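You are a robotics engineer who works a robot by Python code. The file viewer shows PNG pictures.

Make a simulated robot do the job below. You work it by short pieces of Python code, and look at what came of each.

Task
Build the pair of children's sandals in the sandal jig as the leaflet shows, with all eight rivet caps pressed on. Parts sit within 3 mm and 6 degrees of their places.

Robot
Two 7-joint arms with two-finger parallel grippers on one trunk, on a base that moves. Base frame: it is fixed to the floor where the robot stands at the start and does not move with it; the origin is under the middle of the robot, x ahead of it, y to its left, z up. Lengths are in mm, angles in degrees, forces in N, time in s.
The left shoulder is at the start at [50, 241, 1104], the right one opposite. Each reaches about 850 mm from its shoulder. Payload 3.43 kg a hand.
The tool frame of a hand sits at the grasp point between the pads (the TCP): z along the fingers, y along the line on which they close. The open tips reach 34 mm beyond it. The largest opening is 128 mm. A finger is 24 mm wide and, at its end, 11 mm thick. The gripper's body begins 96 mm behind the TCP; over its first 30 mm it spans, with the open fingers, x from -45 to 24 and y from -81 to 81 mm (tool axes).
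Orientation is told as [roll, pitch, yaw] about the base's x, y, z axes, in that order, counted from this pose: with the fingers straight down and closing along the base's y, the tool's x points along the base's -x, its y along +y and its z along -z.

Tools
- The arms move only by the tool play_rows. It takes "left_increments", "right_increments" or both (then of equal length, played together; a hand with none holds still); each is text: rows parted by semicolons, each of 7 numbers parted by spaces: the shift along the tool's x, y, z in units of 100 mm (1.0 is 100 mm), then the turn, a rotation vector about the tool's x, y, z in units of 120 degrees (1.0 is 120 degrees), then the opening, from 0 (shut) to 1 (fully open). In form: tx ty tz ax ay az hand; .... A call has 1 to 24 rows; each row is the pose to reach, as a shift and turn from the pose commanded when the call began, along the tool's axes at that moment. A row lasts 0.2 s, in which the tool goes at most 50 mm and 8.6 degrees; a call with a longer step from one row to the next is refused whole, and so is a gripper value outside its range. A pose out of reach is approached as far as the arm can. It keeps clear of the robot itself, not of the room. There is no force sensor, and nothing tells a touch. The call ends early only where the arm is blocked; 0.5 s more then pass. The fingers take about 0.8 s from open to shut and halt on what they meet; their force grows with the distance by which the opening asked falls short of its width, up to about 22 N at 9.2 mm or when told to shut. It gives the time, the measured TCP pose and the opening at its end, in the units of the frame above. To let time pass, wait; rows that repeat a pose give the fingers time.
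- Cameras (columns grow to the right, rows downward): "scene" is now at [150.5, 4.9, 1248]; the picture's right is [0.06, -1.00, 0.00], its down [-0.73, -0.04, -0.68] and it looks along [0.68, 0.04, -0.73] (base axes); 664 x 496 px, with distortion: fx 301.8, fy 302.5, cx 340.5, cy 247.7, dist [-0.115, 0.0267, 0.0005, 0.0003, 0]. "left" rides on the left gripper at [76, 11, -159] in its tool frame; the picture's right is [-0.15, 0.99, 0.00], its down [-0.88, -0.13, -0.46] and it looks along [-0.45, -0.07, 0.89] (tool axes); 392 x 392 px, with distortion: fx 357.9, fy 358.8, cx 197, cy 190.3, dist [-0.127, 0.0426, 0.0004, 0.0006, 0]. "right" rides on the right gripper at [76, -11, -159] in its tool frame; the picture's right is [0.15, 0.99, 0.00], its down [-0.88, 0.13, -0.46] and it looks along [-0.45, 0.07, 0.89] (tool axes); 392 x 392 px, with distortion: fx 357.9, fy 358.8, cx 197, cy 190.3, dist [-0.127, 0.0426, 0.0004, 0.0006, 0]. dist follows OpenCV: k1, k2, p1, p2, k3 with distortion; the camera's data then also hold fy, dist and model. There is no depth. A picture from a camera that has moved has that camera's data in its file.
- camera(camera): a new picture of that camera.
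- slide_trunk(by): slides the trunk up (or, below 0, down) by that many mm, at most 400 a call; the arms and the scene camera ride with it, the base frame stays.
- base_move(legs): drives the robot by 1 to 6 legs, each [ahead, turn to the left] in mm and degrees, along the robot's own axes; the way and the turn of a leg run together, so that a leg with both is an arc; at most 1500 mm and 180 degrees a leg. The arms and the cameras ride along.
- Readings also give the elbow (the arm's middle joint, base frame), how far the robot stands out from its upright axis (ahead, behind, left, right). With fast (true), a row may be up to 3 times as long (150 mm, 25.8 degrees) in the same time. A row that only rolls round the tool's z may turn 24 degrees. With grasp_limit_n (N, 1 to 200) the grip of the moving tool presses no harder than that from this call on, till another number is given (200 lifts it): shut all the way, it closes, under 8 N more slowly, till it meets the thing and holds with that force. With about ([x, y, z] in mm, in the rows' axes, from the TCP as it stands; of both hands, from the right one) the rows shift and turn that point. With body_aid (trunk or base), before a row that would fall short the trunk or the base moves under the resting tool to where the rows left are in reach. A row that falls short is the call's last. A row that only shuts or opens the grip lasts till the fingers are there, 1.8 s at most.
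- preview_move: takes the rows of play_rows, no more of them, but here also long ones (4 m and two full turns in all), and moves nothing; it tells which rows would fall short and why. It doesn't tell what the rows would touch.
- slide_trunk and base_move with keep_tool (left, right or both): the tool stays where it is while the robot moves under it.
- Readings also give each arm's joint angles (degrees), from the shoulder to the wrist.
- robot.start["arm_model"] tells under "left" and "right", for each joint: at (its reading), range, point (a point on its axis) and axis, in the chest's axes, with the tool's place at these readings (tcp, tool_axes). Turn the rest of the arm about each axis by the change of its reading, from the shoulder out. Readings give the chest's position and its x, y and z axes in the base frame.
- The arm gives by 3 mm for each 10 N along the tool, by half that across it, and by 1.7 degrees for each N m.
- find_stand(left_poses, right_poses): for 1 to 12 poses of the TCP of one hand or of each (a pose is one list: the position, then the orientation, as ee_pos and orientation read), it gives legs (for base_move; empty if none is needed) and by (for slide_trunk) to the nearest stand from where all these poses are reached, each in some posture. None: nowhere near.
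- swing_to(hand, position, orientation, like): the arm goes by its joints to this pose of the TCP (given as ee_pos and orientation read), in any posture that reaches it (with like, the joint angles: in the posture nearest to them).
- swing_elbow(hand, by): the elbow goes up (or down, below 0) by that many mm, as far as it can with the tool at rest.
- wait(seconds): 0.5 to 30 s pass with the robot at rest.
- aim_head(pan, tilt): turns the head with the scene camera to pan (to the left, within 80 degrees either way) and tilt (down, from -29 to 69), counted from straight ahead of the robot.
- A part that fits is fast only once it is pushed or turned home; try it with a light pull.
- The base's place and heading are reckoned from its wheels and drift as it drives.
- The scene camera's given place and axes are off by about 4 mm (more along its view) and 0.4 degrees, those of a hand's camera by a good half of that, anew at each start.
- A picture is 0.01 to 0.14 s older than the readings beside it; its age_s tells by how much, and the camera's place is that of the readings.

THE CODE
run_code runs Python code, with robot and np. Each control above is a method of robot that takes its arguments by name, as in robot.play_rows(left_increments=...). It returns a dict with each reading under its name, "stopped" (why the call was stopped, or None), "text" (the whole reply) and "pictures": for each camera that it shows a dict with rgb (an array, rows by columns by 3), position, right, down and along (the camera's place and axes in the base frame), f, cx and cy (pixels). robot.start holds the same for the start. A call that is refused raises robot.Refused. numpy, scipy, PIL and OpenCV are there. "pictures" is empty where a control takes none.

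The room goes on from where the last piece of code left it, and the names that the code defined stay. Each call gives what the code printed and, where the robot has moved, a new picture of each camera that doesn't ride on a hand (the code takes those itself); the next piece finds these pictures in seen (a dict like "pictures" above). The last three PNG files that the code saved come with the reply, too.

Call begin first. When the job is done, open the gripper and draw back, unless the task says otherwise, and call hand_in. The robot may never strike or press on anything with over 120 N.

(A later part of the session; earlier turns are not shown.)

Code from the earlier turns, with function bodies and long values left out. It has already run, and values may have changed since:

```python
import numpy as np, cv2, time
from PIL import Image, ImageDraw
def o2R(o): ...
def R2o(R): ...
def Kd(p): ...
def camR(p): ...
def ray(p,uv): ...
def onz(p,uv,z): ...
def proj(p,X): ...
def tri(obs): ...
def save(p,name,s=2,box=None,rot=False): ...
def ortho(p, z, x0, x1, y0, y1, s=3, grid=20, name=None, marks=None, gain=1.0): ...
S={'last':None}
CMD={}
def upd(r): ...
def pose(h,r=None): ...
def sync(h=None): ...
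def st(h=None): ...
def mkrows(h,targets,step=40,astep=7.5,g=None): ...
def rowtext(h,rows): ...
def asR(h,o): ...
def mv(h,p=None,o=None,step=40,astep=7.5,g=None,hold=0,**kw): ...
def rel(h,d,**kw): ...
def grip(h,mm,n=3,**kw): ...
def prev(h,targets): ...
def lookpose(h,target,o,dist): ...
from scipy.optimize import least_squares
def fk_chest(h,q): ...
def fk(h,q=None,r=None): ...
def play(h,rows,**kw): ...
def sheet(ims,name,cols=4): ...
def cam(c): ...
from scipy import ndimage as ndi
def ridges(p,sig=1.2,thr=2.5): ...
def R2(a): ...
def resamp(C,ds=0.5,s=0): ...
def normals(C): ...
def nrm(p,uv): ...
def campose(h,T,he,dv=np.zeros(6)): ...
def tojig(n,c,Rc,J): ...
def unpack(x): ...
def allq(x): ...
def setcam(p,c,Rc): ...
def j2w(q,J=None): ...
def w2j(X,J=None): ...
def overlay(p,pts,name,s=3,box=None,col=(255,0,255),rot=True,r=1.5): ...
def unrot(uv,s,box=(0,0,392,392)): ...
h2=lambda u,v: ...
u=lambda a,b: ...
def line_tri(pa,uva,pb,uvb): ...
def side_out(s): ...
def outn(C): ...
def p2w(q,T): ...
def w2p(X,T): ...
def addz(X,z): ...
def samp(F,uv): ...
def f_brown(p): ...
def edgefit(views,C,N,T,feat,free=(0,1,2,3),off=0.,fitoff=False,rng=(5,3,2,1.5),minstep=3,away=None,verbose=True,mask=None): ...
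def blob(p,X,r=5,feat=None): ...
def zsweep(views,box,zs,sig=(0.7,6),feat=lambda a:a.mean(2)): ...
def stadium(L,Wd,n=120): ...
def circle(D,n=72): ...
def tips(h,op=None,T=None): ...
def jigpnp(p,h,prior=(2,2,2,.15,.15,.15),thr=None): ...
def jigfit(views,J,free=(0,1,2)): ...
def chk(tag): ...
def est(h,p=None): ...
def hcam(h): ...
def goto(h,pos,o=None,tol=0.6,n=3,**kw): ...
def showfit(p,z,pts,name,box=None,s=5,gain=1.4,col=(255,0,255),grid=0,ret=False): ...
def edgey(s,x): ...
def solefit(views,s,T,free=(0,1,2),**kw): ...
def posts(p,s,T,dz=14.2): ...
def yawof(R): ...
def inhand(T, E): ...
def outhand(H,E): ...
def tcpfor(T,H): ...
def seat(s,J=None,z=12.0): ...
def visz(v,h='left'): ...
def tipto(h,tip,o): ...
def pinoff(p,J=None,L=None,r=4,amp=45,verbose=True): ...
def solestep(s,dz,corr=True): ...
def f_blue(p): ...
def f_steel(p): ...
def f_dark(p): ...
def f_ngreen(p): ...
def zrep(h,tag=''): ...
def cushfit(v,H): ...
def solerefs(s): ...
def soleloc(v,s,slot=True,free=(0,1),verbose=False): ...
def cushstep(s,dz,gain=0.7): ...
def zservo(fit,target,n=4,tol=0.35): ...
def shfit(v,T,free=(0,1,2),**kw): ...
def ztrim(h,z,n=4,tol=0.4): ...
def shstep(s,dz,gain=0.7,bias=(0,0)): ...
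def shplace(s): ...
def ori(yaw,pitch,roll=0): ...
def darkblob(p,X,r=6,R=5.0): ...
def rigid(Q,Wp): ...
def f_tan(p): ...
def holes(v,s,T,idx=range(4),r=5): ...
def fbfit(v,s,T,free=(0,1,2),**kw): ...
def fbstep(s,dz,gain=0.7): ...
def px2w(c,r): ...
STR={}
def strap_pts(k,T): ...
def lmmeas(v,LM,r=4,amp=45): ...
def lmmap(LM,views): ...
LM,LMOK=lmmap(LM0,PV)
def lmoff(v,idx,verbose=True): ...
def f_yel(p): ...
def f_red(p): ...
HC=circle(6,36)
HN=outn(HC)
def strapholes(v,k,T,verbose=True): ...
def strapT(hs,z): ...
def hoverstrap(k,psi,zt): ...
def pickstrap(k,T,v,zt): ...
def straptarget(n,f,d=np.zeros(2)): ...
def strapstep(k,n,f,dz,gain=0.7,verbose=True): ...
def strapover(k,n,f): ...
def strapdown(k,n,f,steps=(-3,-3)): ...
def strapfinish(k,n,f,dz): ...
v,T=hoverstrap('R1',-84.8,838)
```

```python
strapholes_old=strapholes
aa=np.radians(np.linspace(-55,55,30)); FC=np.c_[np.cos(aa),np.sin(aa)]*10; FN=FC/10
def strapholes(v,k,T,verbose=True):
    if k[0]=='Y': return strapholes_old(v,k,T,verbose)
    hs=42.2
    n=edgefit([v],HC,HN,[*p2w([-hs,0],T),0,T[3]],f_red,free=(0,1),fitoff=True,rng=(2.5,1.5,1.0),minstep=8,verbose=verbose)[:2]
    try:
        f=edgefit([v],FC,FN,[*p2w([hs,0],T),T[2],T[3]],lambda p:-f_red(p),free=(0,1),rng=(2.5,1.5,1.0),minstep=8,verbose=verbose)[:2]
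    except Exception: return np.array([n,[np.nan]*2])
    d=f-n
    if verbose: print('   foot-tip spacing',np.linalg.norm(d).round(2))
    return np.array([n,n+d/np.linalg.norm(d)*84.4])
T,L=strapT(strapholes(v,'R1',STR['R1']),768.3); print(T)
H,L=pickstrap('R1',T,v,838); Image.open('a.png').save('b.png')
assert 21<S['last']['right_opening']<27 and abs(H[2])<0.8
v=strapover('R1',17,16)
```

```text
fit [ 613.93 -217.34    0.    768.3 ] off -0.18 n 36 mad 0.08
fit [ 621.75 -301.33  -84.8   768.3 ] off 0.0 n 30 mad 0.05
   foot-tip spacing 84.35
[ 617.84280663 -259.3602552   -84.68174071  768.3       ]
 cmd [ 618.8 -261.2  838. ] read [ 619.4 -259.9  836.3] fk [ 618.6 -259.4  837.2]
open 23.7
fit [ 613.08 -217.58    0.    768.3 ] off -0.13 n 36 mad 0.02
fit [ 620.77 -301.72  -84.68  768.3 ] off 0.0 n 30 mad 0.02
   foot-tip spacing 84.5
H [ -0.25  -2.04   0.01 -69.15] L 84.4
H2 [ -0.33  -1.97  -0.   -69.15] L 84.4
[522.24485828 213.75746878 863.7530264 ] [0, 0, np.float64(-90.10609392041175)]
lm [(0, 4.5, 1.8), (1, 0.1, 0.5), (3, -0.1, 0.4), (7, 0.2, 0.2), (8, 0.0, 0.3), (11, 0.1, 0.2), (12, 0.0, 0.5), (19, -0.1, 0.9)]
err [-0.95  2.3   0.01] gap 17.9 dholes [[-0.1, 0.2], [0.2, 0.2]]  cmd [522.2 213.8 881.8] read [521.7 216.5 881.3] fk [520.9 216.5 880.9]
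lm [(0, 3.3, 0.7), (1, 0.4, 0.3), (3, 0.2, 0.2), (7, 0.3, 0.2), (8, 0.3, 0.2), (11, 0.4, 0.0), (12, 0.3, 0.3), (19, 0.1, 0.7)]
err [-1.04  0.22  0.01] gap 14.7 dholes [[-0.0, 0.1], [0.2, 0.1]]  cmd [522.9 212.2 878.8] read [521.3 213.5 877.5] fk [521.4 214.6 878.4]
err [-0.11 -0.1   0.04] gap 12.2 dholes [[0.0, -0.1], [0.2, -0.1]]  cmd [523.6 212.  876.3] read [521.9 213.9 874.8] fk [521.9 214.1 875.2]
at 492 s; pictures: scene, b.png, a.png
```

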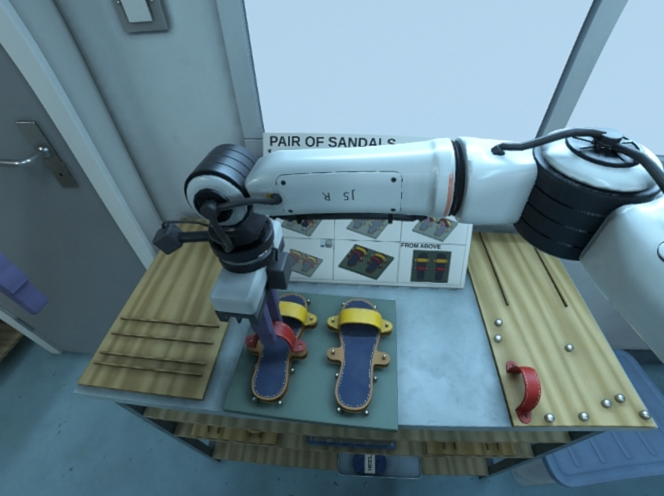

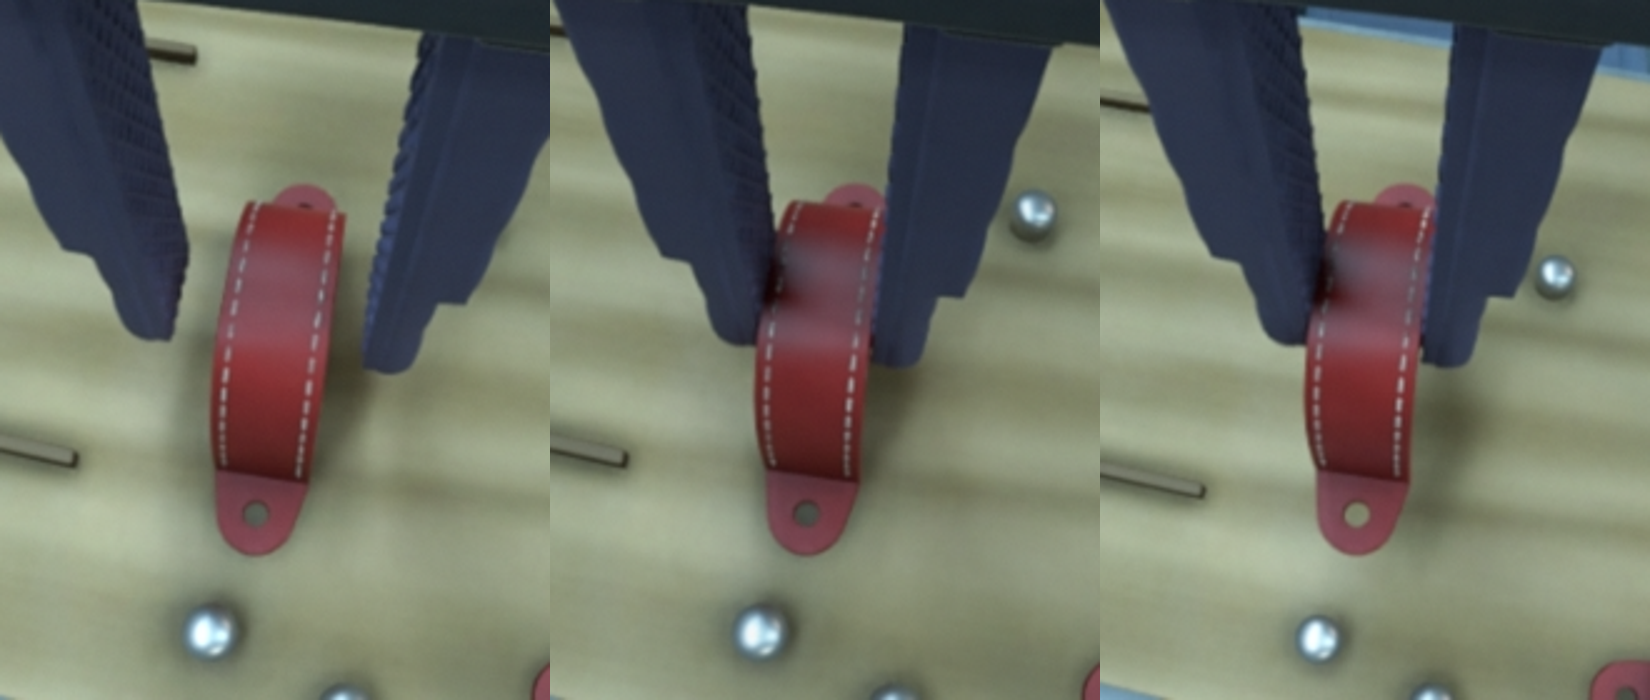

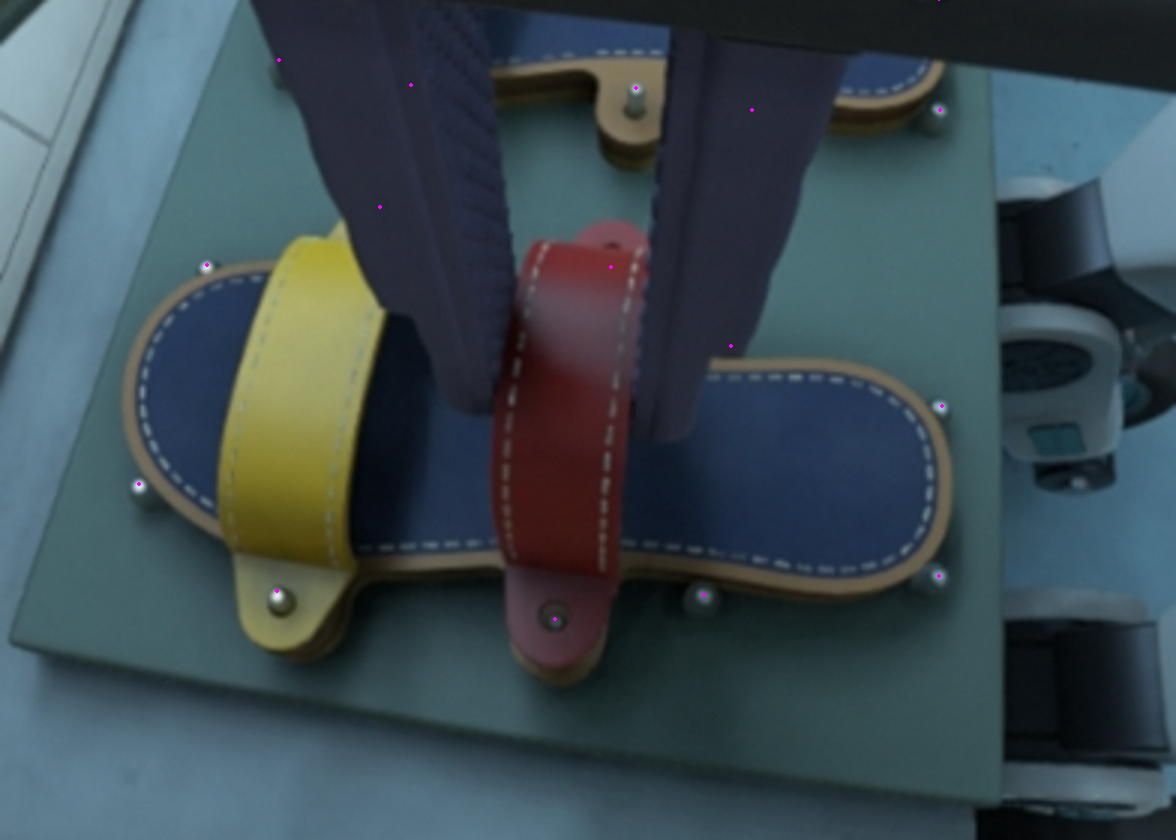

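```python
v,e=strapdown('R1',17,16,(-3,-3,-3))
```

```text
err [ 0.05 -0.34  0.01] gap 8.6 dholes [[-0.2, 0.7], [0.1, 0.7]]  cmd [523.6 212.  873.3] read [522.5 214.4 871. ] fk [522.3 213.9 871.7]
err [ 0.74 -0.07  0.02] gap 6.5 dholes [[-0.7, 0.2], [0.2, 0.2]]  cmd [523.6 212.  870.3] read [522.6 213.9 870.4] fk [523.  214.1 869. ]
err [ 0.51 -0.36  0.13] gap 3.1 dholes [[-0.3, -0.1], [0.2, -0.1]]  cmd [523.6 212.  867.3] read [523.5 212.9 866.8] fk [522.2 214.  865.6]
at 494 s; pictures: scene, a.png
```

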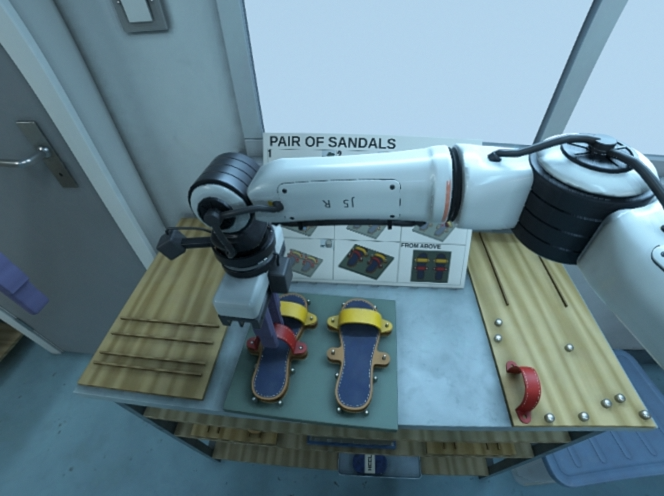

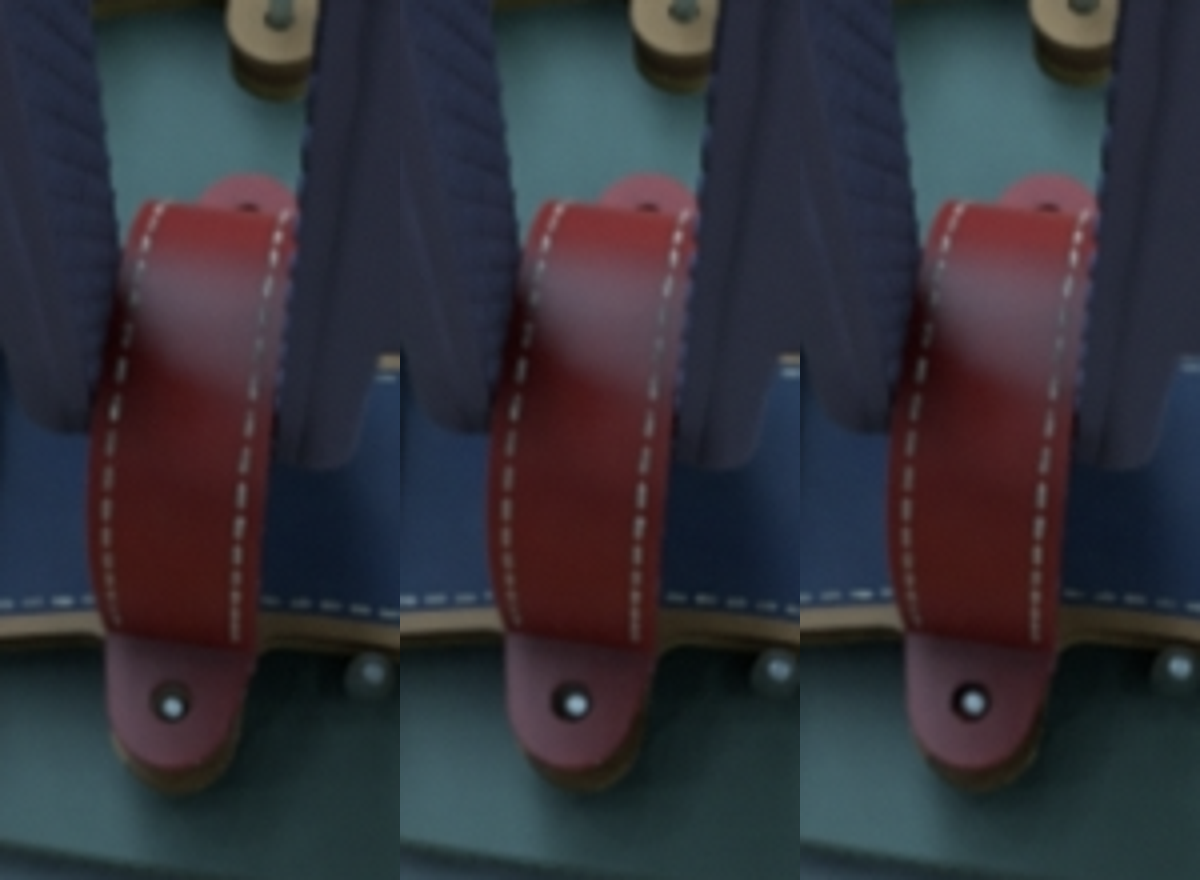

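```python
strapfinish('R1',17,16,-3.3)
mv('right',np.r_[CMD['right'][0][:2],925],step=25); mv('right',[510,-100,925],[0,0,-30])
v,T=hoverstrap('R2',-0.7,838)
```

```text
err [ 0.4  -0.26  0.03] gap 0.3 dholes [[0.0, -0.6], [0.2, -0.6]]  cmd [523.6 212.  864. ] read [522.  213.9 863.2] fk [523.1 213.7 863.4]
fit [ 446.98 -191.54    0.    768.3 ] off -0.23 n 36 mad 0.01
fit [ 531.23 -192.76   -0.7   768.3 ] off 0.0 n 30 mad 0.03
   foot-tip spacing 84.26
[ 489.17 -192.15   -0.83  768.3 ] 84.40000000000003
at 503 s; pictures: scene, b.png, a.png
```

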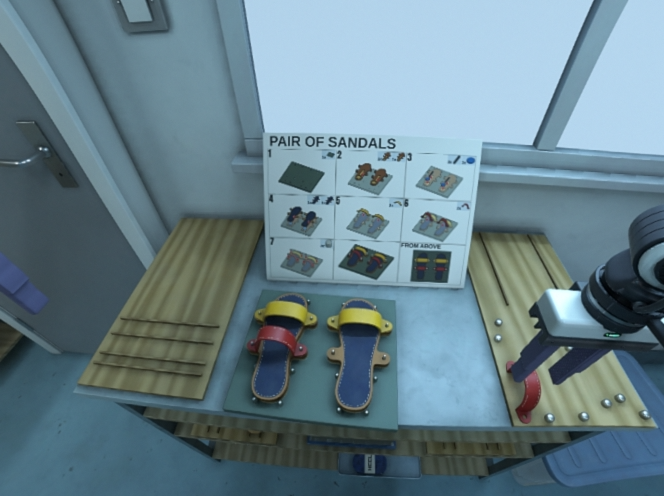

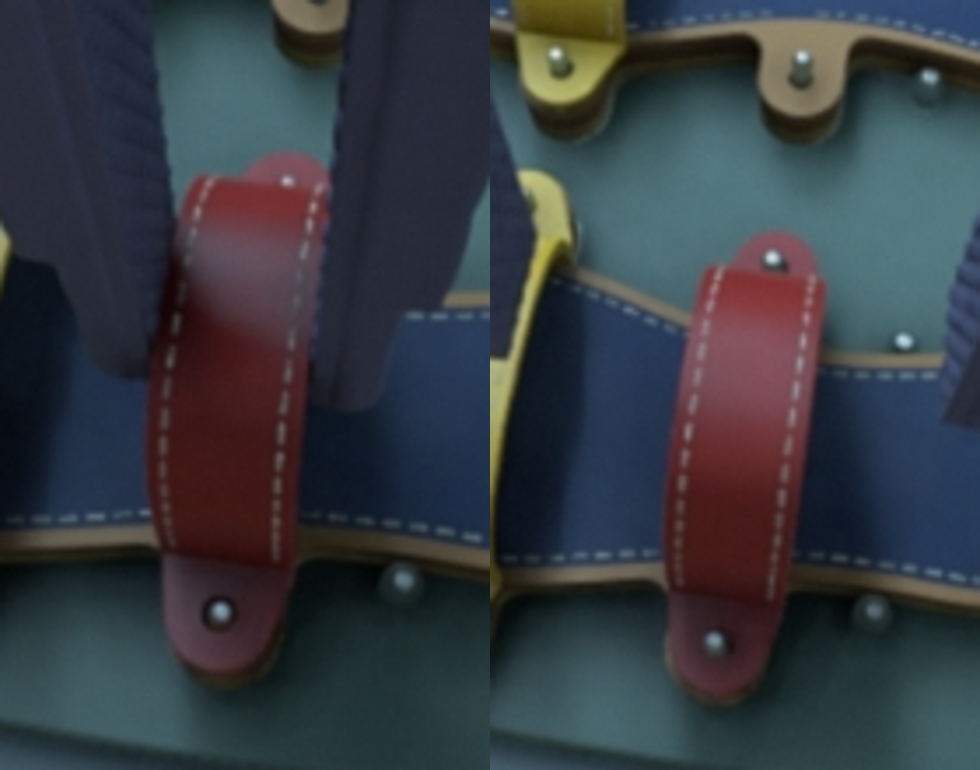

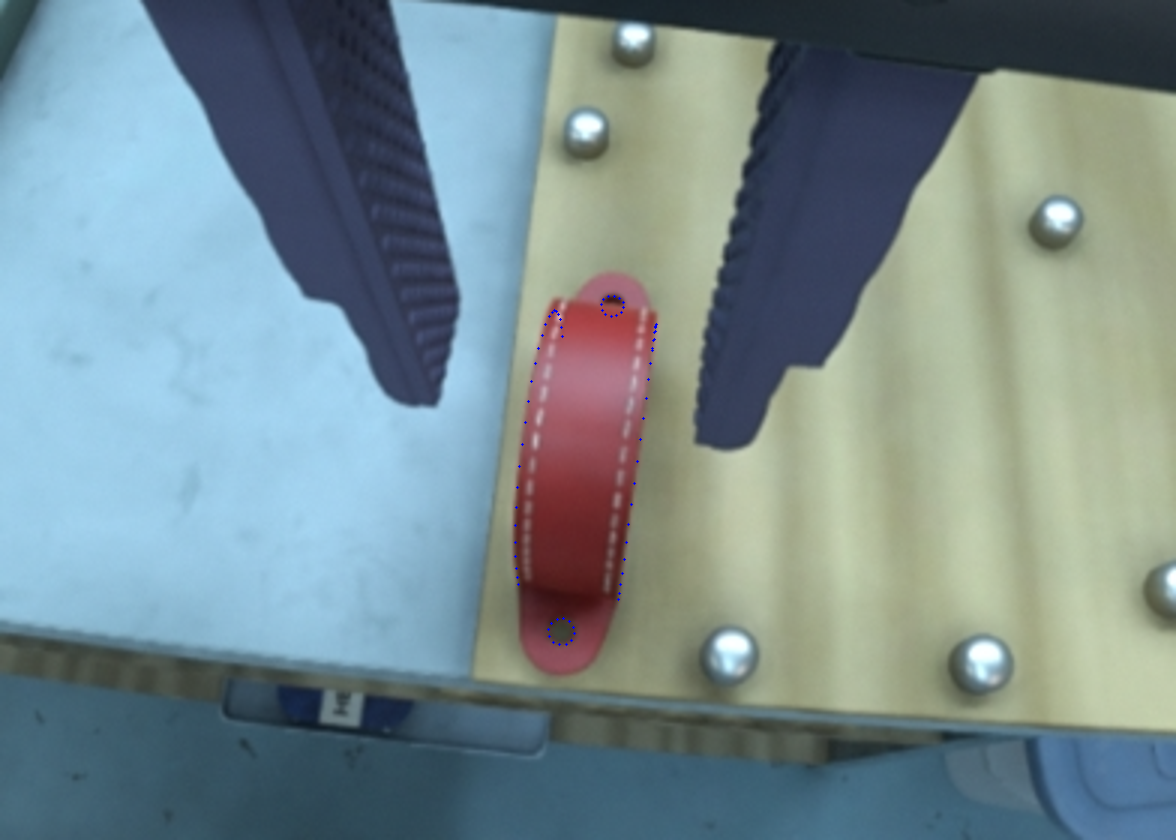

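```python
H,L=pickstrap('R2',T,v,838); Image.open('a.png').save('b.png')
assert 21<S['last']['right_opening']<27 and abs(H[2])<0.8
v=strapover('R2',12,13)
```

```text
cmd [ 490.7 -193.6  838. ] read [ 490.2 -192.   836.8] fk [ 490.6 -191.4  838. ]
open 23.8
fit [ 446.35 -191.13    0.    768.3 ] off -0.11 n 36 mad 0.0
fit [ 530.84 -192.36   -0.83  768.3 ] off 0.0 n 30 mad 0.1
   foot-tip spacing 84.5
H [ -1.55   0.6    0.01 -69.58] L 84.4
H2 [ -1.51   0.54   0.02 -69.58] L 84.4
[520.39736998  74.50211669 864.18385341] [0, 0, np.float64(-90.00782273710297)]
lm [(0, -0.8, 0.3), (2, -0.4, -0.2), (4, -0.8, 0.2), (6, -0.9, 0.2), (8, -0.7, 0.3), (14, -0.7, 0.2), (18, -0.3, 0.6)]
err [0.28 1.47 0.23] gap 17.0 dholes [[-0.3, 0.1], [-0.1, 0.1]]  cmd [520.4  74.5 882.2] read [520.3  75.8 880. ] fk [519.7  75.8 881.3]
lm [(0, -1.0, 0.3), (2, -0.6, -0.2), (4, -1.1, 0.1), (6, -1.2, 0.1), (8, -1.0, 0.2), (14, -1.0, 0.2), (15, 4.1, 4.3), (18, -0.5, 0.5)]
err [ 0.31  0.44 -0.2 ] gap 15.0 dholes [[-0.3, 0.1], [-0.1, 0.1]]  cmd [520.2  73.5 879.2] read [520.4  75.7 878.8] fk [519.8  74.7 879. ]
err [ 0.26  0.19 -0.16] gap 12.7 dholes [[-0.4, 0.1], [-0.2, 0.1]]  cmd [520.   73.2 876.7] read [519.1  75.  877.3] fk [519.6  74.5 876.8]
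at 516 s; pictures: scene, b.png, a.png
```

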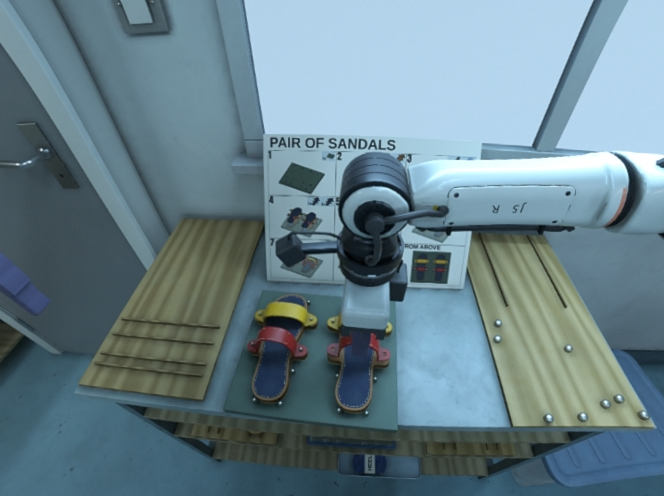

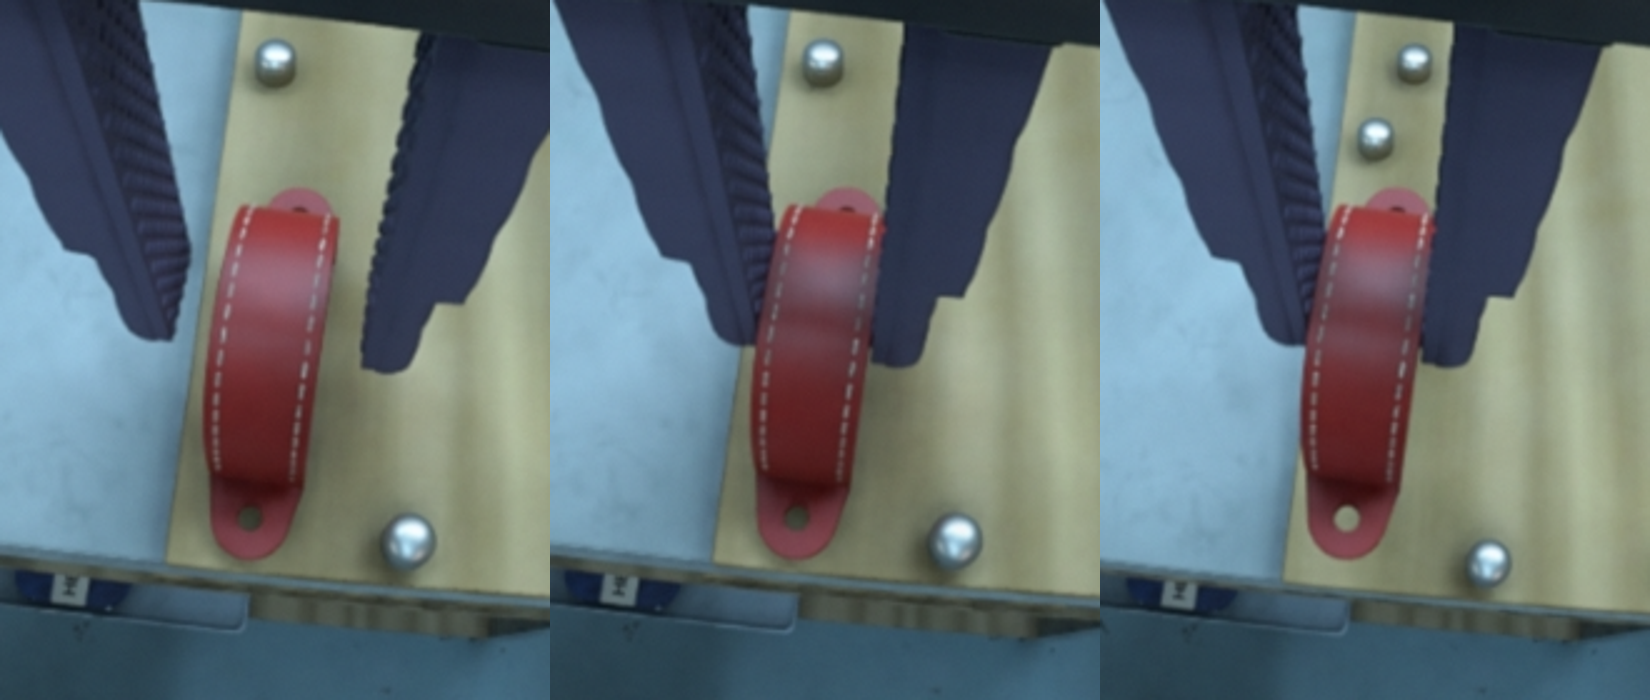

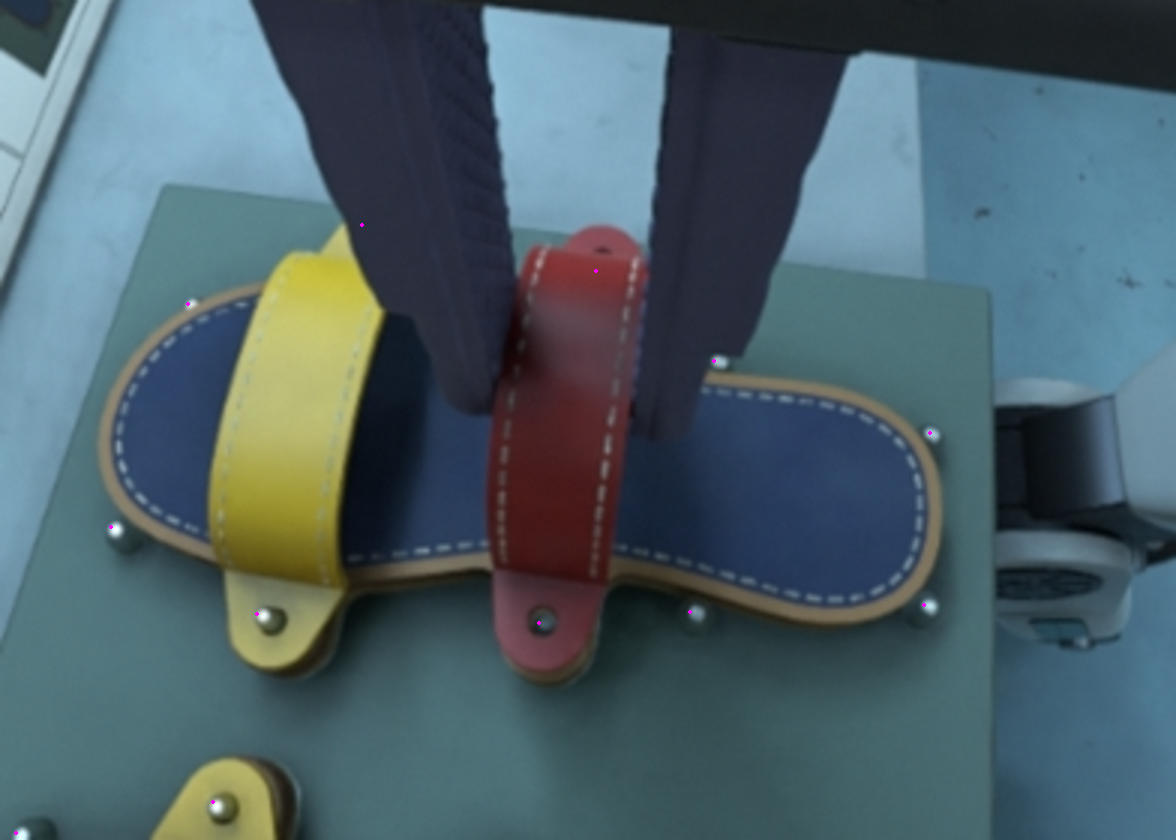

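```python
v,e=strapdown('R2',12,13,(-3,-3,-3))
T=outhand(H,v['est']); dd=strapholes(v,'R2',T,verbose=False)-p2w([[-L/2,0],[L/2,0]],T)
if np.abs(dd).max()<1.2: strapfinish('R2',12,13,-3.8)
```

```text
err [-1.2   0.   -0.18] gap 10.0 dholes [[-0.2, 0.1], [-0.1, 0.1]]  cmd [520.   73.2 873.7] read [518.6  74.9 874.7] fk [518.5  74.  873.4]
err [-0.88 -0.06 -0.17] gap 6.6 dholes [[-0.1, 0.2], [-0.1, 0.2]]  cmd [520.   73.2 870.7] read [518.2  75.7 870.6] fk [519.   74.3 871.1]
err [ 0.3   0.07 -0.16] gap 3.6 dholes [[-0.4, -0.0], [-0.1, -0.0]]  cmd [520.   73.2 867.7] read [520.2  74.8 867.8] fk [519.9  74.6 868.3]
err [-0.14  0.11 -0.11] gap -0.2 dholes [[-0.2, 0.0], [-0.1, 0.0]]  cmd [520.   73.2 863.9] read [519.3  75.3 863.8] fk [519.2  74.4 863.8]
at 521 s; pictures: scene, a.png, b.png
```

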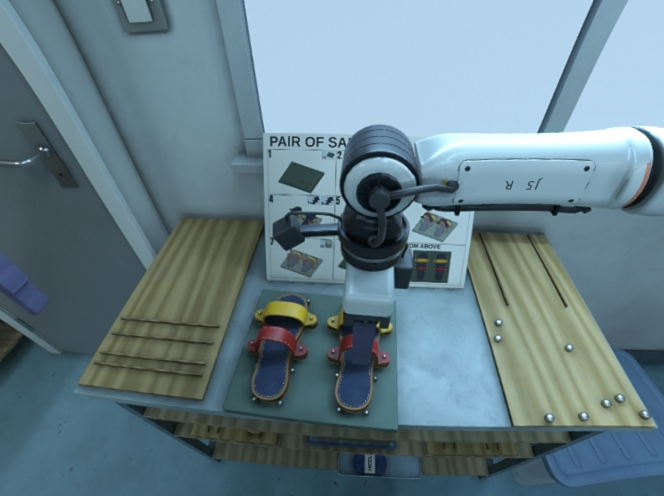

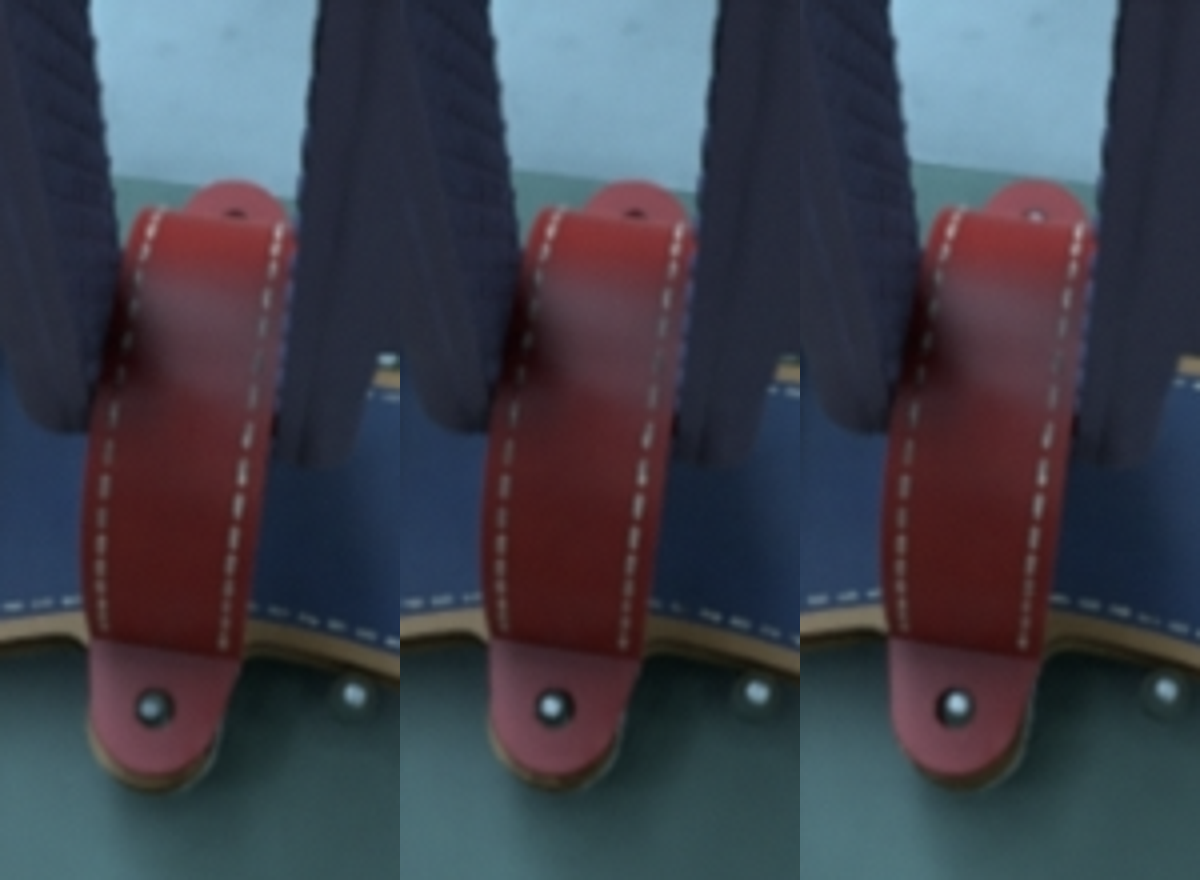

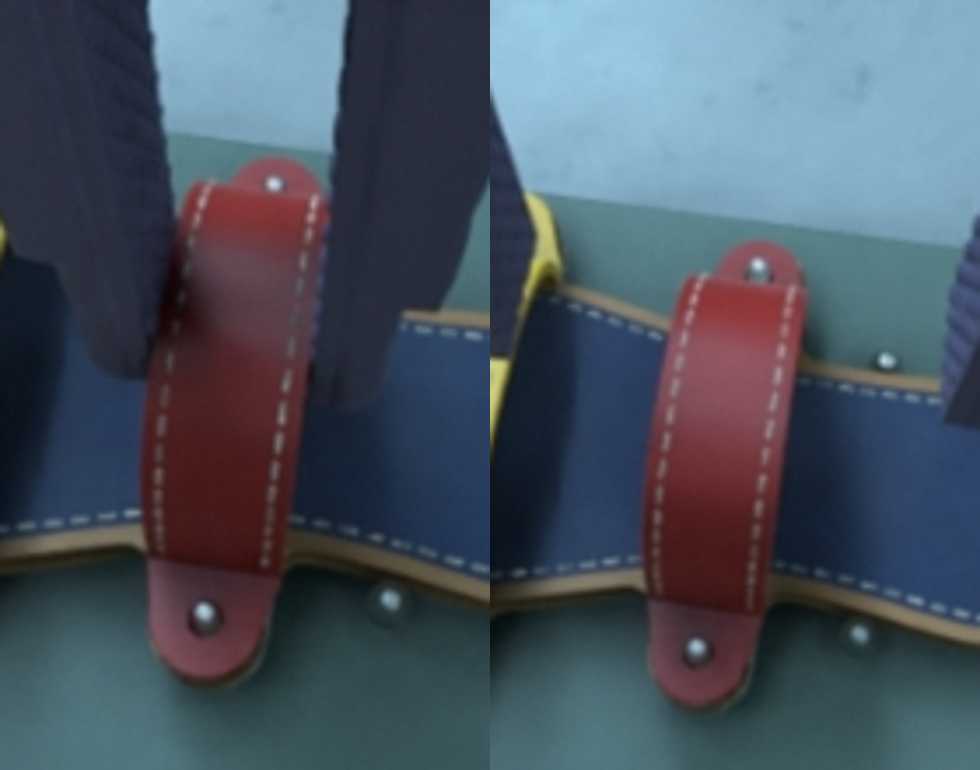

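```python
mv('right',np.r_[CMD['right'][0][:2],925],step=25,g=40/128)
for pos in ([580,265.5,830],[520,261.5,830]):
    print(pos,prev('right',[(np.array(pos)+[0,0,75],[0,0,-90]),(pos,[0,0,-90]),(np.array(pos)-[0,0,12],[0,0,-90])])[:300])
mv('right',[540,-200,910],[0,0,-90])
CV_=[]
c0=np.array([572,-313.])
for off,z,o in [((0,10),830,ori(-90,0)),((0,0),830,ori(-180,0)),((0,0),830,ori(0,0)),((25,0),840,ori(0,18)),((-25,0),830,ori(0,-45))]:
    pos=np.r_[c0+off,z]; t=prev('right',[(pos,o)])
    if 'every' not in t: print(t); continue
    mv('right',pos,o,hold=2,g=60/128); CV_.append(hcam('right'))
def crop(v,X,r=30,s=6,pts=None):
    u,w=np.round(proj(v,X)).astype(int); return overlay(v,pts,None,s,(u-r,w-r,u+r,w+r),r=1)
sheet([crop(v,[*c0,772],25,8) for v in CV_],'a.png',3)
```

```text
[580, 265.5, 830] right hand would fall short: row 1, 2, 3 (row 1: the arm would meet the robot's body; short by 20.0 mm and 0.0 degrees; no clear posture reaches the last pose from here; it does with the tool turned by [15.0, 0.0, 0.0] degrees about the base axes; with body_aid the robot looks for a place from which
[520, 261.5, 830] right hand would fall short: row 1, 2, 3 (row 1: the arm would meet the robot's body; short by 4.0 mm and 0.0 degrees; no clear posture reaches the last pose from here; it does with the tool turned by [11.0, 11.0, 0.0] degrees about the base axes; with body_aid the robot looks for a place from which
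at 538 s; pictures: scene, a.png
```

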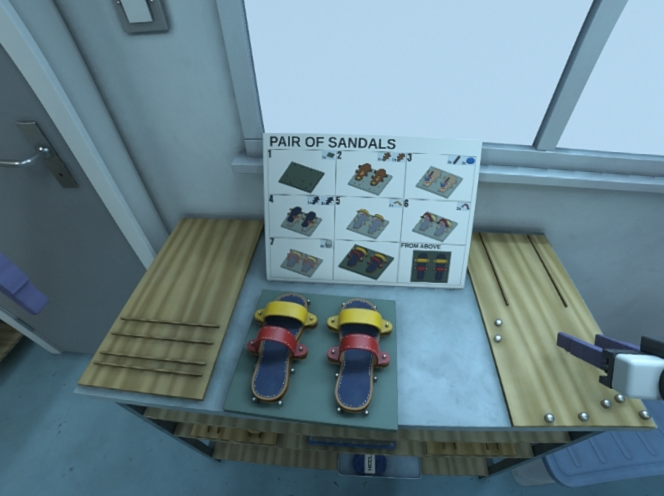

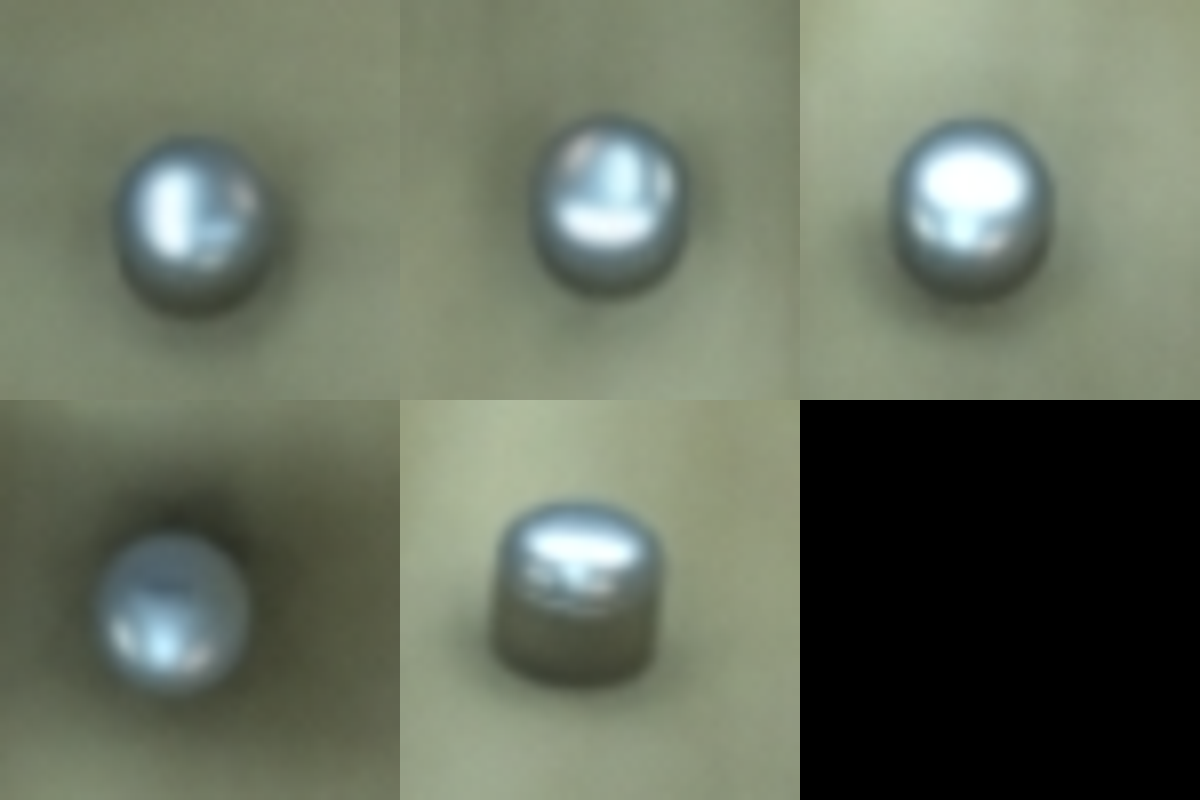

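```python
ZT=766.3
def capmodel(c,z0,sh):
    r,h1,h2=sh; a=np.linspace(0,2*np.pi,48,endpoint=False); out=[]
    for rr,zz in [(r,0),(r,h1)]+[(r*np.cos(t),h1+h2*np.sin(t)) for t in np.radians([15,30,45,60,75,89])]:
        out.append(np.c_[c[0]+rr*np.cos(a),c[1]+rr*np.sin(a),np.full(48,z0+zz)])
    return np.concatenate(out)
def f_cap(p):
    a=p['rgb'].astype(float); return ndi.gaussian_filter((a[...,2]-a[...,1])-0.6*a[...,0],0.5)
def capedges(v,c,z0,sh,rng,sel=None):
    uv=proj(v,capmodel(c,z0,sh)); th=np.radians(np.arange(0,360,7.5)); Nn=np.c_[np.cos(th),np.sin(th)]
    P_=uv[(uv@Nn.T).argmax(0)]; t=np.arange(-rng-1,rng+1.01,.1)
    val=samp(f_cap(v),P_[:,None]+Nn[:,None]*t[None,:,None]); g=val[:,:-20]-val[:,20:]; k=g.argmax(1); ok=(g.max(1)>5)&(k>0)&(k<g.shape[1]-1)
    if sel is not None: ok&=sel(th)
    E=P_+Nn*t[10:-10][k][:,None]; return Nn[ok],(E*Nn).sum(1)[ok],E[ok]
def capres(v,c,z0,sh,Nn,s): return (proj(v,capmodel(c,z0,sh))@Nn.T).max(0)-s
sh=np.array([6.5,8,2.5]); cs=[c0.copy() for v in CV_]
for rng in (5,3,2,1.5):
    E=[capedges(v,c,ZT,sh,rng) for v,c in zip(CV_,cs)]
    s=least_squares(lambda x:np.concatenate([capres(v,x[3+2*i:5+2*i],ZT,x[:3],*E[i][:2]) for i,v in enumerate(CV_)]),np.r_[sh,np.ravel(cs)],loss='cauchy',f_scale=.4,diff_step=None,x_scale=1.0)
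    sh=s.x[:3]; cs=list(s.x[3:].reshape(-1,2))
print(sh.round(2),np.round(cs,2),np.median(np.abs(s.fun)))
def sil(v,c,z0,sh):
    X=capmodel(c,z0,sh); uv=proj(v,X); th=np.radians(np.arange(0,360,7.5)); return X[(uv@np.c_[np.cos(th),np.sin(th)].T).argmax(0)]
sheet([crop(v,[*c0,772],25,8,sil(v,c,ZT,sh)) for v,c in zip(CV_,cs)],'a.png',3)
```

```text
[6.55 7.68 3.66] [[ 571.59 -310.87]
 [ 571.95 -312.07]
 [ 570.7  -311.49]
 [ 574.74 -311.23]
 [ 573.77 -311.62]] 0.10156851861199812
at 538 s; pictures: a.png
```

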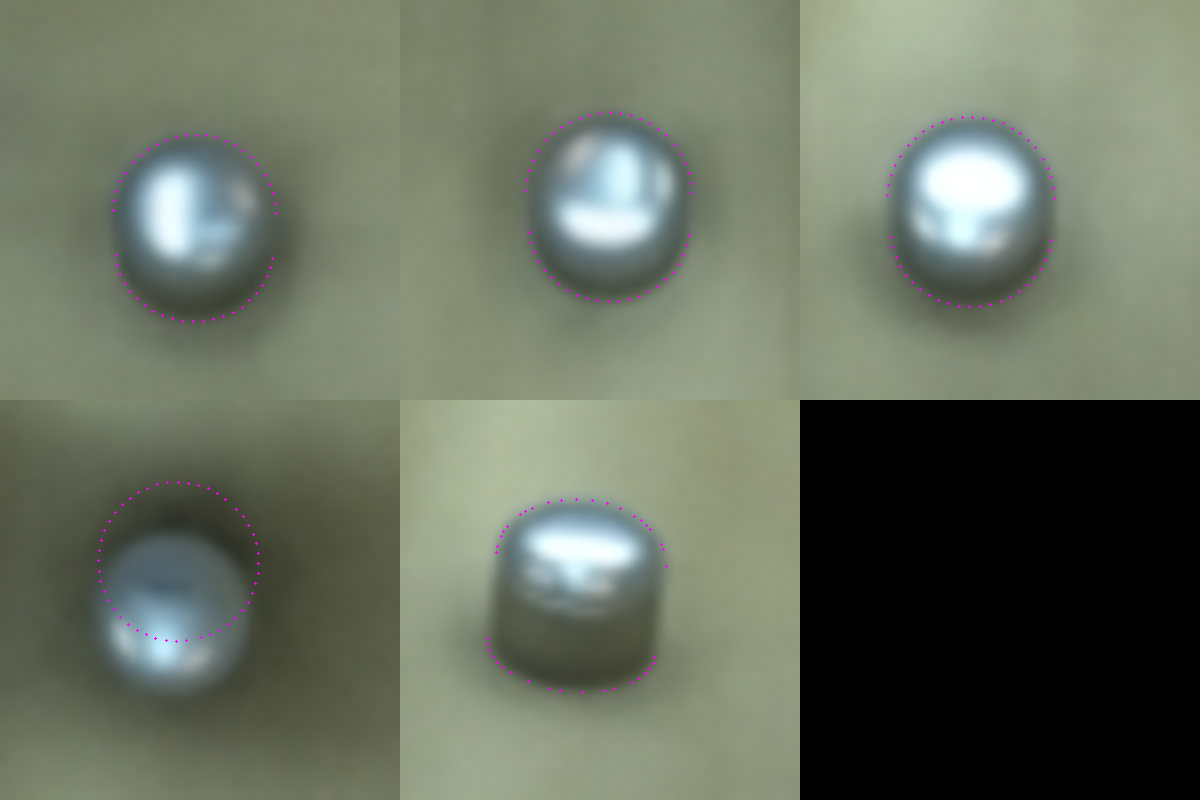

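```python
CSH=sh.copy()
def capfit(v,c,z0=ZT,sel=None,rngs=(5,3,2,1.5)):
    c=np.array(c[:2],float)
    for rng in rngs:
        Nn,s_,E=capedges(v,c,z0,CSH,rng,sel)
        s=least_squares(lambda x:np.r_[capres(v,x,z0,CSH,Nn,s_),(x-c)*0.02],c,loss='cauchy',f_scale=.4); c=s.x
    return c,round(float(np.median(np.abs(s.fun))),2),len(s_)
FWD=np.array([0,-1.]); CB=0.55
def pickcap(c,off):
    o=[0,0,-90]; g=np.array(c)-FWD*off
    mv('right',np.r_[CMD['right'][0][:2],max(CMD['right'][0][2],895)],step=25)
    mv('right',[*g,895],o,g=30/128,step=45); mv('right',[*g,828],step=20,hold=1)
    v=hcam('right'); c,m,n=capfit(v,c,rngs=(8,6,4,3,2,1.5)); print('cap',c.round(2),m,n); assert m<0.35 and n>30
    g=c+FWD*CB-FWD*off
    rel('right',np.r_[g-v['est'][0][:2],-9],step=5,g=25/128,hold=1)
    v=hcam('right'); c,m,n=capfit(v,c); g=c+FWD*CB-FWD*off
    rel('right',np.r_[(g-v['est'][0][:2])*0.7,805.7-v['est'][0][2]],step=6,hold=1)
    v0=hcam('right'); c,m,n=capfit(v0,c); T=np.r_[c+FWD*CB,-90,ZT]; H0=inhand(T,v0['est']); print('before',H0.round(2),m,n,end=' '); zrep('right')
    print('open',grip('right',0,n=4,grasp_limit_n=200)); v1=hcam('right')
    Hc=H0.copy(); Hc[1]=0.2; c1,m,n=capfit(v1,outhand(Hc,v1['est'])[:2]-FWD*CB,sel=lambda th:np.abs(np.sin(th))>0.6,rngs=(2,1.5)); print('closed',inhand(np.r_[c1+FWD*CB,-90,ZT],v1['est']).round(2),m,n)
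    rel('right',[0,0,10],step=5); rel('right',[0,0,20],step=15,hold=1); v2=hcam('right')
    T2=outhand(Hc,v2['est']); c2,m,n=capfit(v2,T2[:2]-FWD*CB,z0=T2[3],sel=lambda th:np.abs(np.sin(th))>0.6,rngs=(2,1.5)); print('lifted',inhand(np.r_[c2+FWD*CB,-90,T2[3]],v2['est']).round(2),m,n)
    ims=[]
    for q in (v0,v1,v2):
        Tq=outhand(H0 if q is v0 else Hc,q['est']); ims.append(overlay(q,sil(q,Tq[:2]-FWD*CB,Tq[3],CSH),None,7,(160,100,240,185),r=1))
    sheet(ims,'b.png',3)
    return Hc
mv('right',[560,-300,880],[0,0,-40])
H=pickcap([571.4,-311.5],5.5)
```

```text
cap [ 571.79 -311.29] 0.19 45
before [  4.94  -0.09  -0.04 -39.72] 0.1 14  cmd [ 571.4 -308.8  806.3] read [ 571.7 -307.3  805.7] fk [ 571.6 -305.8  805.3]
open 12.1
closed [  4.34   0.12  -0.07 -39.75] 0.16 10
lifted [  4.87  -0.2   -0.03 -39.72] 0.33 22
at 549 s; pictures: scene, b.png
```

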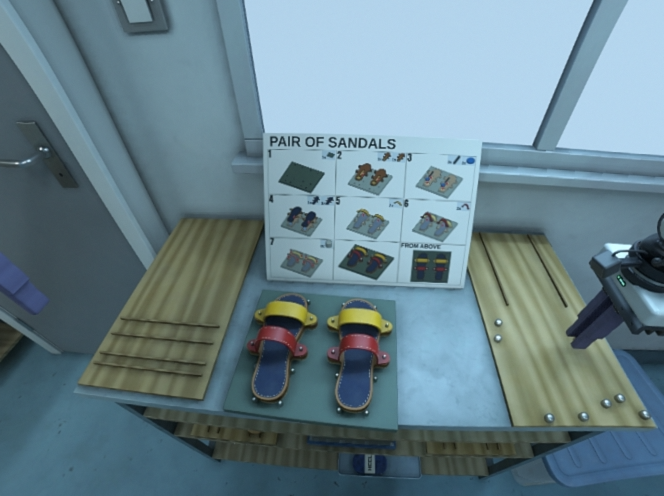

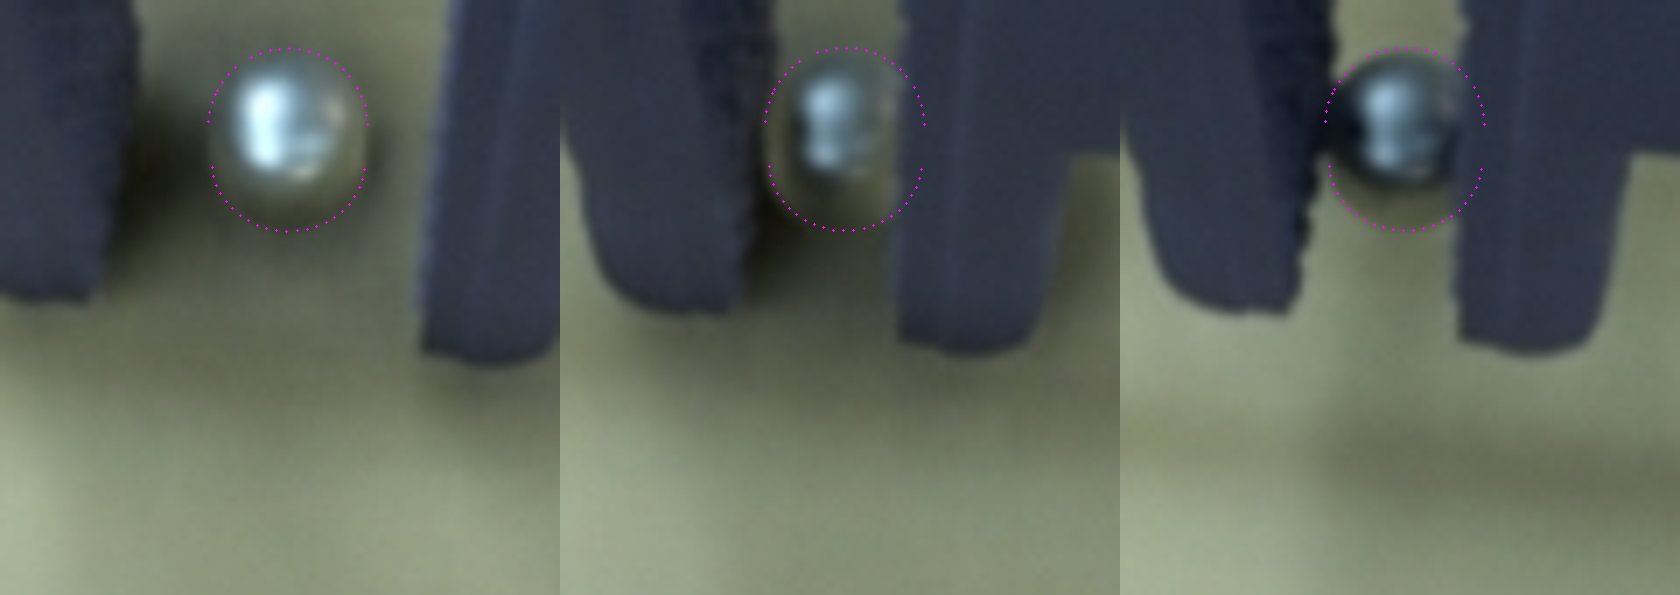

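```python
H[:2]=[4.85,0.15]; CAPPED=set(); ZS=794.6
def capref(i):
    # measure the target post against the landmarks while it is still visible
    v=hcam('right'); idx=[j for j in range(20) if j!=i and j not in CAPPED]; d=lmoff(v,idx)
    dp=lmmeas(v,LM[[i]],amp=30)[0]; print('post',dp.round(2),'landmarks',d.round(2))
    return v,(dp-d)
def capstep(i,dz,gain=0.7,corr=np.zeros(2),verbose=False):
    v=hcam('right'); idx=[j for j in range(20) if j!=i and j not in CAPPED]; d=lmoff(v,idx,verbose)
    T=outhand(H,v['est']); e=T[:2]-(LM[i,:2]+d+corr)
    print('err',e.round(2),'lm',d.round(1),'gap',(T[3]-ZS).round(1),end=' '); zrep('right')
    if dz is not None: rel('right',np.r_[-e*gain,dz],step=5,hold=1)
    return v,e
def capover(i):
    pos,o=tcpfor(np.r_[LM[i,:2],-90,ZS],H)
    mv('right',np.r_[CMD['right'][0][:2],905],step=25); mv('right',np.r_[pos[:2],905],[0,0,-90],step=45); mv('right',pos+[0,0,36],step=15,hold=2)
    v,corr=capref(i)
    if not np.isfinite(corr).all() or np.linalg.norm(corr)>1.0: print('corr rejected',corr); corr=np.zeros(2)
    return v,corr
v,corr=capover(14); overlay(v,LM,'a.png',3,(0,0,392,280));
```

```text
lm [(0, -0.6, 0.3), (1, -0.6, 0.4), (4, -1.1, 0.0), (5, -0.7, 0.2), (6, -0.9, -0.2), (12, -0.7, 0.3), (13, 0.2, 3.9), (15, 6.2, -4.6), (16, -0.2, 0.4), (18, -0.1, 0.8)]
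post [-0.56  0.26] landmarks [-0.67  0.22]
at 553 s; pictures: scene, a.png
```

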